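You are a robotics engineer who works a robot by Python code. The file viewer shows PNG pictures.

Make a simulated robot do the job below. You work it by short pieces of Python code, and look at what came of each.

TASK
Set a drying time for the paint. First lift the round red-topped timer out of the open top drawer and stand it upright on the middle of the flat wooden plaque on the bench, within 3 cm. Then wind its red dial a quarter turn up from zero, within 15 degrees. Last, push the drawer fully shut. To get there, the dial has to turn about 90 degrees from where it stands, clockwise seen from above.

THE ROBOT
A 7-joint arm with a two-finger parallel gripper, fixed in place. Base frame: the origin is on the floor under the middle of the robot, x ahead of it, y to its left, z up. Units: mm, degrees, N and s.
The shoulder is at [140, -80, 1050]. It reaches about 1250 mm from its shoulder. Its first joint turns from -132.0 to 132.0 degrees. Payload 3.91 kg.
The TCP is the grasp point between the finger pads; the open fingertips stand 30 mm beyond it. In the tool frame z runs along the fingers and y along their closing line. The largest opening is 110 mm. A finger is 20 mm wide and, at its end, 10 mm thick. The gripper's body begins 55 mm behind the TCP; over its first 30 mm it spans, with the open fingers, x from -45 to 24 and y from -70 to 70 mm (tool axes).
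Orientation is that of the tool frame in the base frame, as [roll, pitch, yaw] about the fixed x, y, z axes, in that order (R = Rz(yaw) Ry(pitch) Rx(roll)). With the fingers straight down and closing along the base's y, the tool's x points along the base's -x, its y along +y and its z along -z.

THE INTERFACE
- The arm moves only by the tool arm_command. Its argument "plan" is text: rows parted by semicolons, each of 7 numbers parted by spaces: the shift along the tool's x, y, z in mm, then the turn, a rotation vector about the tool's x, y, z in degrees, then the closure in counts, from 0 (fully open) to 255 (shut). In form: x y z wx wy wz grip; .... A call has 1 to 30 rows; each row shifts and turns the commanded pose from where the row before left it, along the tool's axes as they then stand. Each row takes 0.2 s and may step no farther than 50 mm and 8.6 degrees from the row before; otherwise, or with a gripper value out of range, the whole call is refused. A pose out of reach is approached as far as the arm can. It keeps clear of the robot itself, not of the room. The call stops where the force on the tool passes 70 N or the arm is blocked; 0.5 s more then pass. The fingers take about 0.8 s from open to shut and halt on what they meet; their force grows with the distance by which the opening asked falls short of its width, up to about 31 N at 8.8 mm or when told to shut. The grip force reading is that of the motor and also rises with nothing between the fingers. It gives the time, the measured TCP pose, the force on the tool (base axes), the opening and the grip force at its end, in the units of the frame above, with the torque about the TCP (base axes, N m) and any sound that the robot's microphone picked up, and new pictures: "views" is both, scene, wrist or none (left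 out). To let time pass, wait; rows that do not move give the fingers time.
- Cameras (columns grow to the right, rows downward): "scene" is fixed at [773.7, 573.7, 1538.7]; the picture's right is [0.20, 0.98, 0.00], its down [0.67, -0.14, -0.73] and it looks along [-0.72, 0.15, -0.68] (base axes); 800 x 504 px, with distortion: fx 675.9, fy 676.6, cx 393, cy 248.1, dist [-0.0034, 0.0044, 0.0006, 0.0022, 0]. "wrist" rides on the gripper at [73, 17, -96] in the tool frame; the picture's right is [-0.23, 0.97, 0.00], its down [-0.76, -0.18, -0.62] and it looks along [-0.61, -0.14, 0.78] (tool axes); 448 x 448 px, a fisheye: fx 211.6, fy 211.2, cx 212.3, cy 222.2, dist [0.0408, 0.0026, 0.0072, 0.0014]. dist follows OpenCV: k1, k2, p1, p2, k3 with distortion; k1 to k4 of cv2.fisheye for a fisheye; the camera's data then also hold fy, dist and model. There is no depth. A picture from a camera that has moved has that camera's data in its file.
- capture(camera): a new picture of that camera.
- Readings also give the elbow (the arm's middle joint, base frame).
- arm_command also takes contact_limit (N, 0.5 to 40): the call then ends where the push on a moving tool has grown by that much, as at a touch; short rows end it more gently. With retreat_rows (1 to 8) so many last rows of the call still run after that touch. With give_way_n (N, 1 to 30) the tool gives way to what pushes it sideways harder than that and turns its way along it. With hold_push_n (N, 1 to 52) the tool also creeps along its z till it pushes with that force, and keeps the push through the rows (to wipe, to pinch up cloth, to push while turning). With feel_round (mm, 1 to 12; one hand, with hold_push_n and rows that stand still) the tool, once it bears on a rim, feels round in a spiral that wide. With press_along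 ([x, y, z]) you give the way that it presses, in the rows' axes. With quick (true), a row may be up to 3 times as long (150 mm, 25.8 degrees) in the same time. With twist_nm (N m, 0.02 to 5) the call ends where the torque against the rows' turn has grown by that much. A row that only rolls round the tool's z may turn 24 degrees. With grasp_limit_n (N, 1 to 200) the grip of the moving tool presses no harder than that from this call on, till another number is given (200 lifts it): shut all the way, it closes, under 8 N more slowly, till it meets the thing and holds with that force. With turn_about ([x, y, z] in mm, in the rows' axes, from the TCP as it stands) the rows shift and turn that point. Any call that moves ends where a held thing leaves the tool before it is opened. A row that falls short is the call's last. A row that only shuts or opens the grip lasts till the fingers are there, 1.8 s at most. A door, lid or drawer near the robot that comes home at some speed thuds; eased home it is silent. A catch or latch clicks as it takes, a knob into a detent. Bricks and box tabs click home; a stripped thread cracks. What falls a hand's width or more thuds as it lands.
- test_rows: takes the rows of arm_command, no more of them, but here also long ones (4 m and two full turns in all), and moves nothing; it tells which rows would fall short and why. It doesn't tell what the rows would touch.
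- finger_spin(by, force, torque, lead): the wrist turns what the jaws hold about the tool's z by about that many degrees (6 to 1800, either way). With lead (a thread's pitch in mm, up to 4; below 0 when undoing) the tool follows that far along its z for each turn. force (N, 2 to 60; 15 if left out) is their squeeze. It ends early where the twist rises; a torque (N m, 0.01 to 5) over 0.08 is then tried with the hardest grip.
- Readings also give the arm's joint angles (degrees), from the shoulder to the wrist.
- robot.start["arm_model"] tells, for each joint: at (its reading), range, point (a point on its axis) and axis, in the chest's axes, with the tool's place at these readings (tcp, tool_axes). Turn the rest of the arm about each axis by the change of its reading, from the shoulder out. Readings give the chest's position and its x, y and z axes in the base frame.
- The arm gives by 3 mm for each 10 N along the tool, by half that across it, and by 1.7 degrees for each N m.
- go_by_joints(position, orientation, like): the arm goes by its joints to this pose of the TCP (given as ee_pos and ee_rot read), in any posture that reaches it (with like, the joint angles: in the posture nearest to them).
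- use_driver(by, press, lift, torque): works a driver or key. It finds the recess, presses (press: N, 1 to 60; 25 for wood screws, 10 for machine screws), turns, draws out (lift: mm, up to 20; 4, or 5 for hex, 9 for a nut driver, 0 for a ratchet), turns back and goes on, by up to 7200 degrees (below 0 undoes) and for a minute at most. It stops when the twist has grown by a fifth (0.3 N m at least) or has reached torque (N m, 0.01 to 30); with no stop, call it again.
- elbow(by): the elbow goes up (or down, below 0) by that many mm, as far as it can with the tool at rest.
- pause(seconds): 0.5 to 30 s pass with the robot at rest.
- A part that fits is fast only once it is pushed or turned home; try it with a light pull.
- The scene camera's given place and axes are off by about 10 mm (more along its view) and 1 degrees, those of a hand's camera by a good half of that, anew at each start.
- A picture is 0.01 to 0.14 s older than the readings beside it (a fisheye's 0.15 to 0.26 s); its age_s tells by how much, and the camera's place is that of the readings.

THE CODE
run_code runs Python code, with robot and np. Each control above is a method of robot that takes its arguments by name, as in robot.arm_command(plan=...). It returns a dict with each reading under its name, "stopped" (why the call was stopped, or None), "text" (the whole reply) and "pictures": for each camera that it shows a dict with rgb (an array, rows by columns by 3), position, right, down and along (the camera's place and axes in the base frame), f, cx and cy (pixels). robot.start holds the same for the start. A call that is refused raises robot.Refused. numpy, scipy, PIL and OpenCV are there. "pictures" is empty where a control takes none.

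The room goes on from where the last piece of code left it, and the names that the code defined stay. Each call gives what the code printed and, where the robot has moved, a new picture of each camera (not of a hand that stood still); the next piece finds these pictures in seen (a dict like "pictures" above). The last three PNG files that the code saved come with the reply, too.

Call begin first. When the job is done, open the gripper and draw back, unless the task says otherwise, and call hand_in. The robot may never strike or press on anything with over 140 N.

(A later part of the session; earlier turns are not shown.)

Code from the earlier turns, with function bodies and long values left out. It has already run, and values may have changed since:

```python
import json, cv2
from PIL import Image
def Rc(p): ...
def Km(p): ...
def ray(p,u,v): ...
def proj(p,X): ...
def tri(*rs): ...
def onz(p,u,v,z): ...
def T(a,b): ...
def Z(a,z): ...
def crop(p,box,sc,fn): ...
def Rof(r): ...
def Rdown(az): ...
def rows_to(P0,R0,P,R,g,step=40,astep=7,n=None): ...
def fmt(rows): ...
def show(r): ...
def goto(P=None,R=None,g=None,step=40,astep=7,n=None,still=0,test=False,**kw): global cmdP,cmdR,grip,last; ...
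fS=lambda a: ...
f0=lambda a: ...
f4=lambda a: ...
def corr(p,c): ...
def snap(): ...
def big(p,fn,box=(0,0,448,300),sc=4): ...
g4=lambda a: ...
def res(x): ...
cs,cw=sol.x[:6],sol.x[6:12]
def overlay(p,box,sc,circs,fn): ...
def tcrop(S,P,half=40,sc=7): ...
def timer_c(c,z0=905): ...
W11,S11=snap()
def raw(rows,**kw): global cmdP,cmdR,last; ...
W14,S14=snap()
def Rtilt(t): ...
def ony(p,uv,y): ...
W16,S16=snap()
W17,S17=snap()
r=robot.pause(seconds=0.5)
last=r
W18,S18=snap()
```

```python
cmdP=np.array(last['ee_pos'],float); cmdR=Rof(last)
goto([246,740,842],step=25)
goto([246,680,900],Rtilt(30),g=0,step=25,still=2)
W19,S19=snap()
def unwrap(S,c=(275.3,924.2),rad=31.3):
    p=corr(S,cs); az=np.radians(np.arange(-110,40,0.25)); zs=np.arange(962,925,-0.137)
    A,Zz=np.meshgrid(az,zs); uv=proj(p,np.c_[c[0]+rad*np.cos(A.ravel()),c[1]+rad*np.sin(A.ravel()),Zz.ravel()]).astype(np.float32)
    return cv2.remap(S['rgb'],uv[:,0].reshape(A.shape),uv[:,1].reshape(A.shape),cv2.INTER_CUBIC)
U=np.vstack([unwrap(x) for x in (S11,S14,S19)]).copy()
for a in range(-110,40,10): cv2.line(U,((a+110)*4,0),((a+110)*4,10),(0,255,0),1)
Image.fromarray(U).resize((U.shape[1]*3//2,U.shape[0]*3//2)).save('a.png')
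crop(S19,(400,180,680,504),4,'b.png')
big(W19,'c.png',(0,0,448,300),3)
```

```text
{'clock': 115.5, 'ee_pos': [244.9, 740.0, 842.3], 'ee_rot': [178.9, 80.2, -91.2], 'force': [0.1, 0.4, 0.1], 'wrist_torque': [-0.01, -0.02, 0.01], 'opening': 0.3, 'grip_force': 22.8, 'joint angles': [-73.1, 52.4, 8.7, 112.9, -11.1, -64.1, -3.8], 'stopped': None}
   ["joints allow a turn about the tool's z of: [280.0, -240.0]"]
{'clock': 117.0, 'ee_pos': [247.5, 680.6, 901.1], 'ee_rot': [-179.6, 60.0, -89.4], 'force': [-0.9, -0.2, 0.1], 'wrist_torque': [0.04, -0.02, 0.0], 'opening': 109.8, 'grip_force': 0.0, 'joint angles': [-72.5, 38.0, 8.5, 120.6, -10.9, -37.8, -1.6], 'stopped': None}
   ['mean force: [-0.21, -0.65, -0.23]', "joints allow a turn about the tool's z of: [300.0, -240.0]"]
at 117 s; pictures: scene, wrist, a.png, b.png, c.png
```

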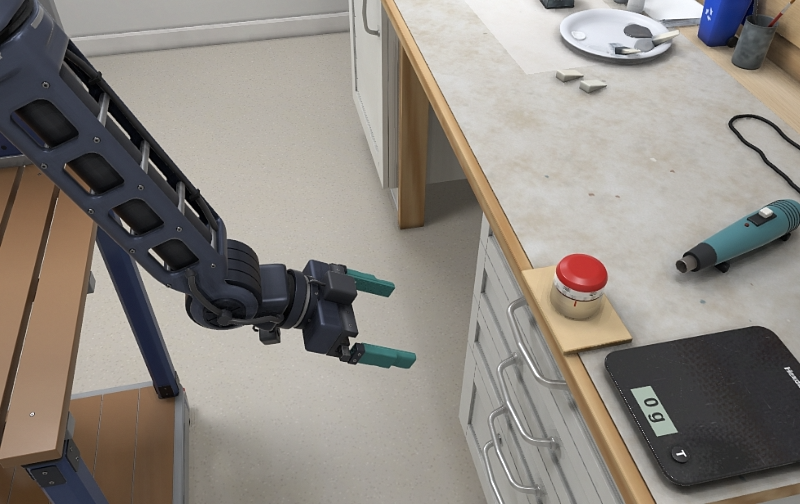

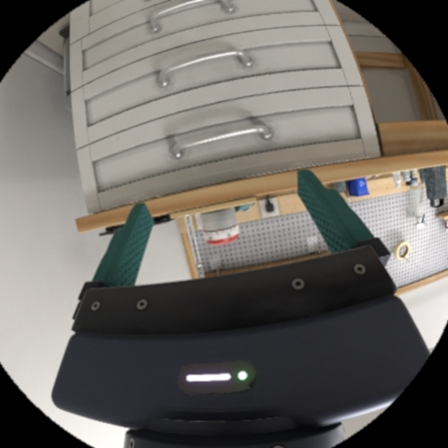

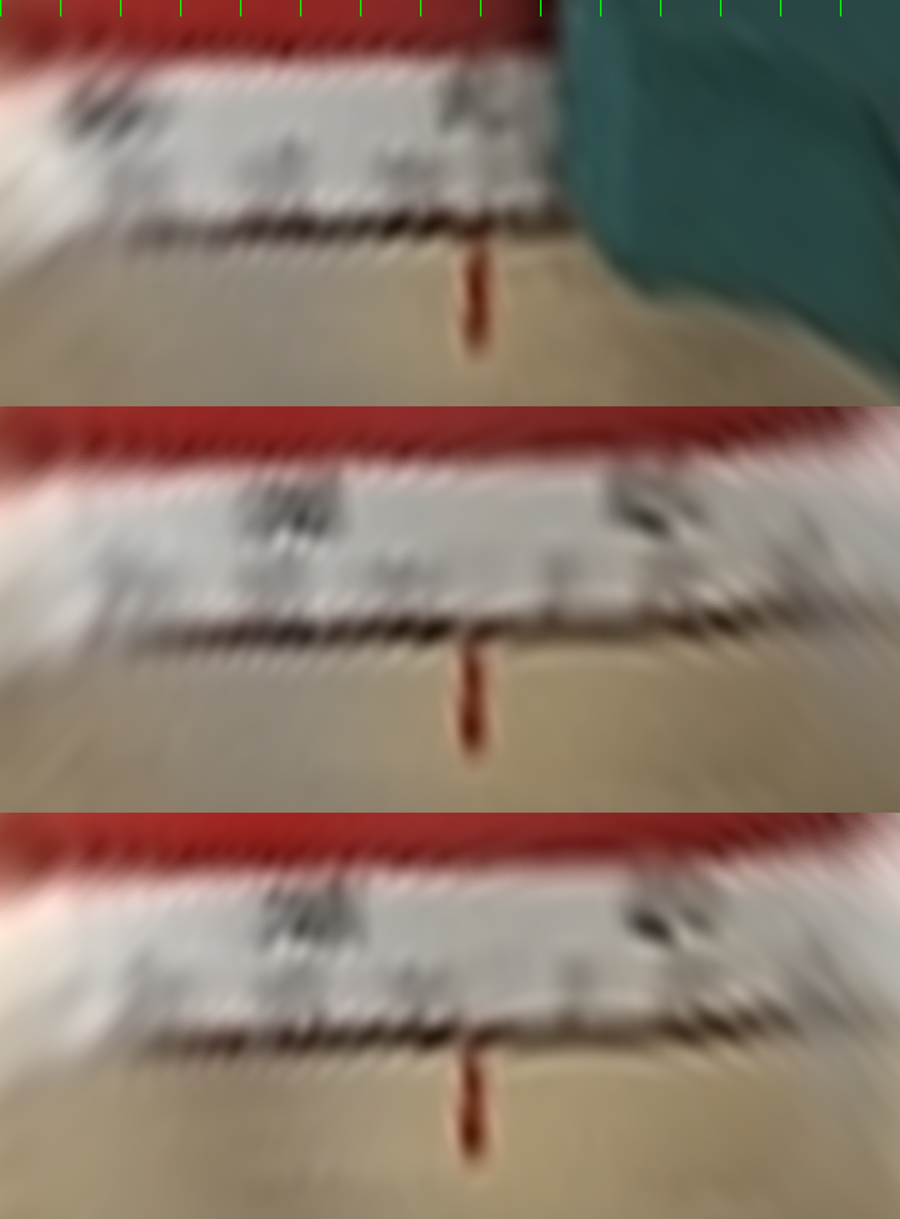

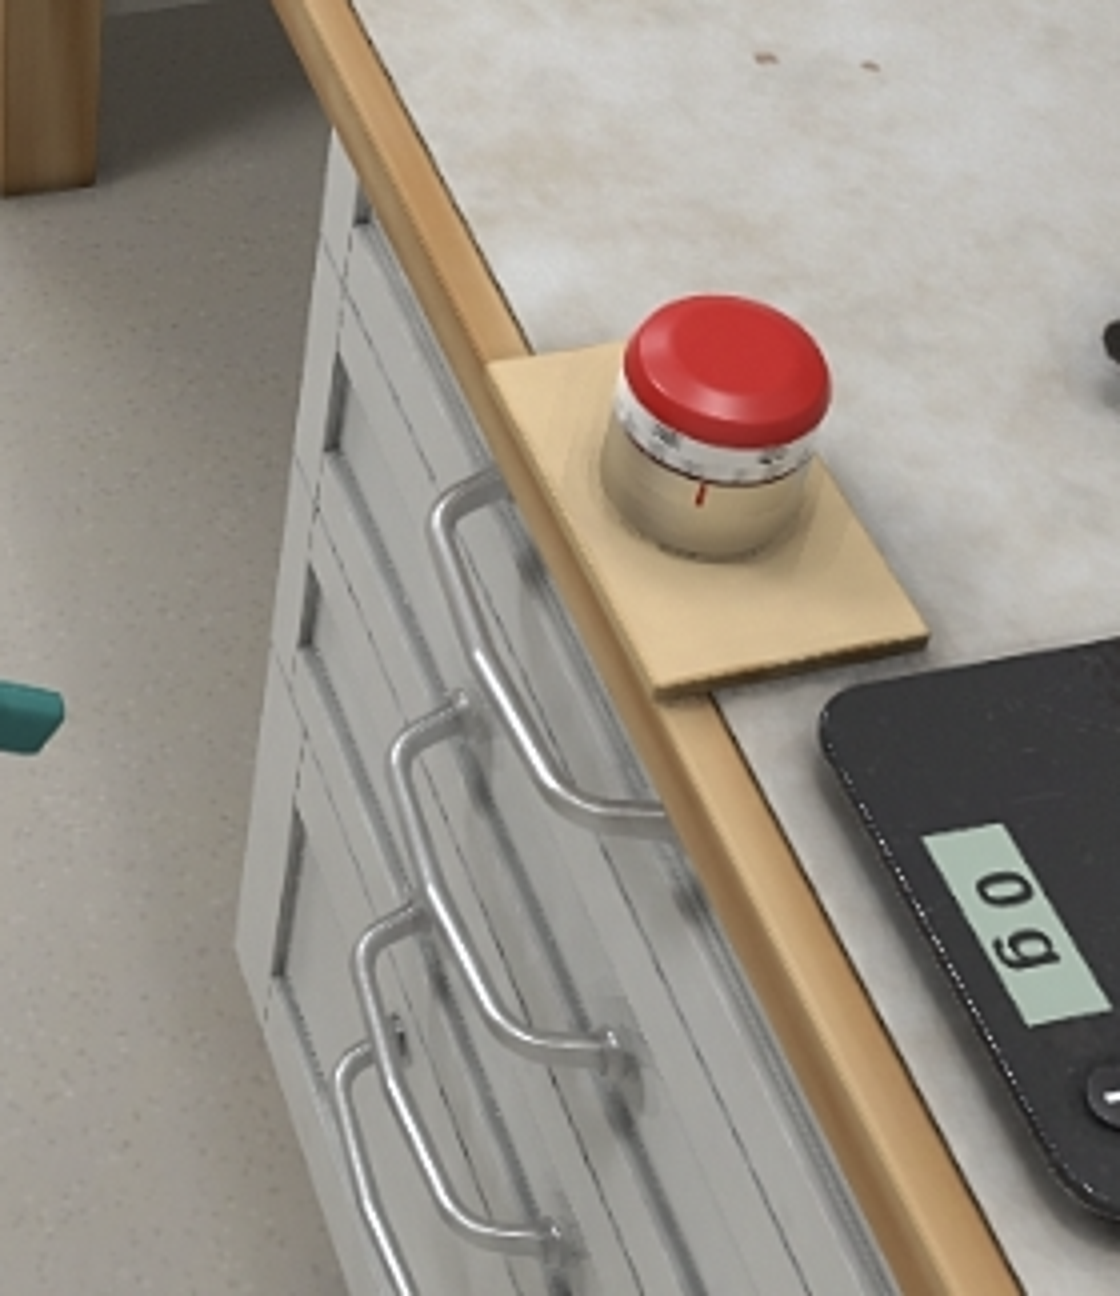

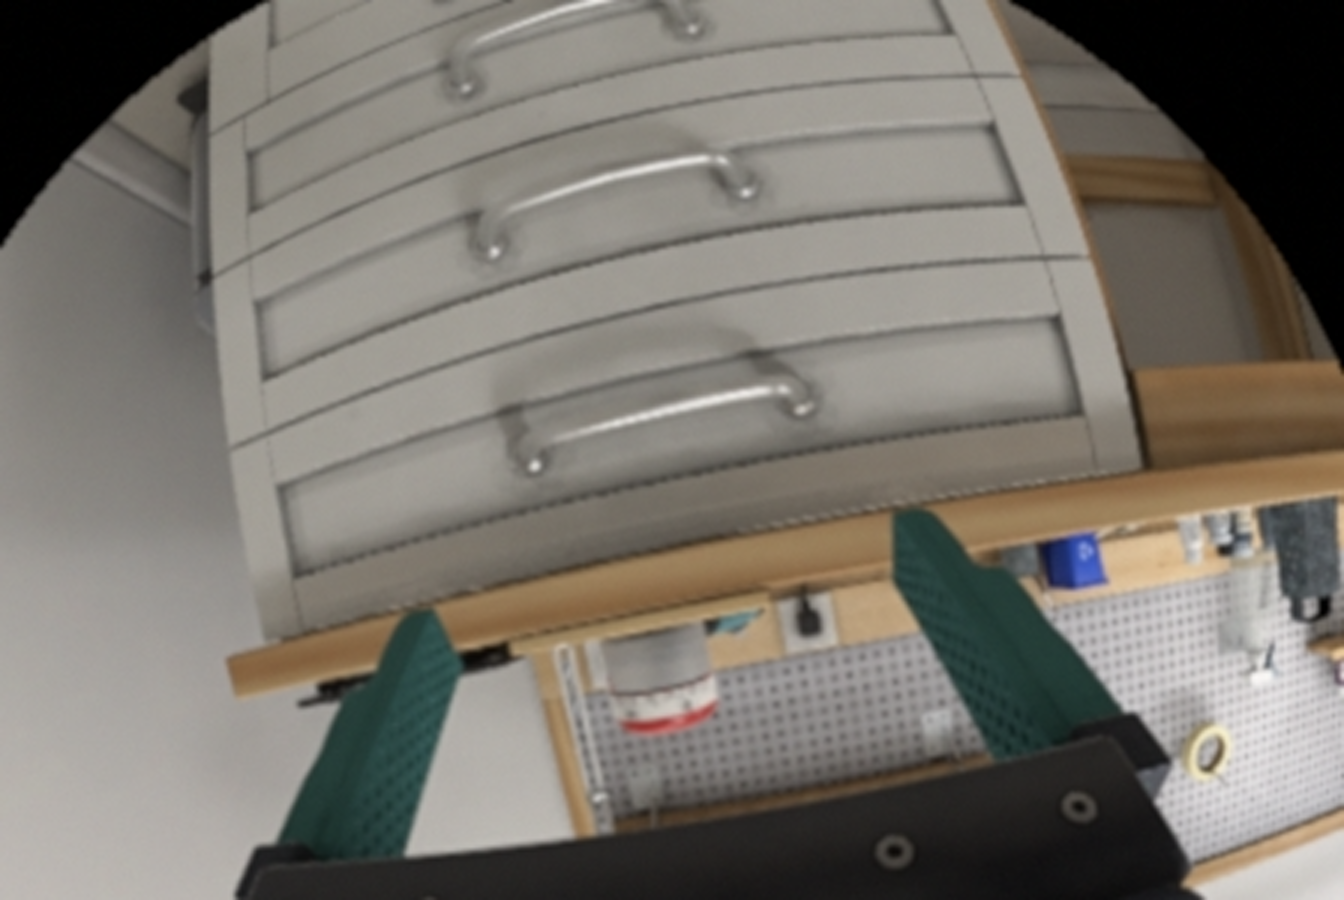

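Request:
hand_in()

```text
Handed in.
```

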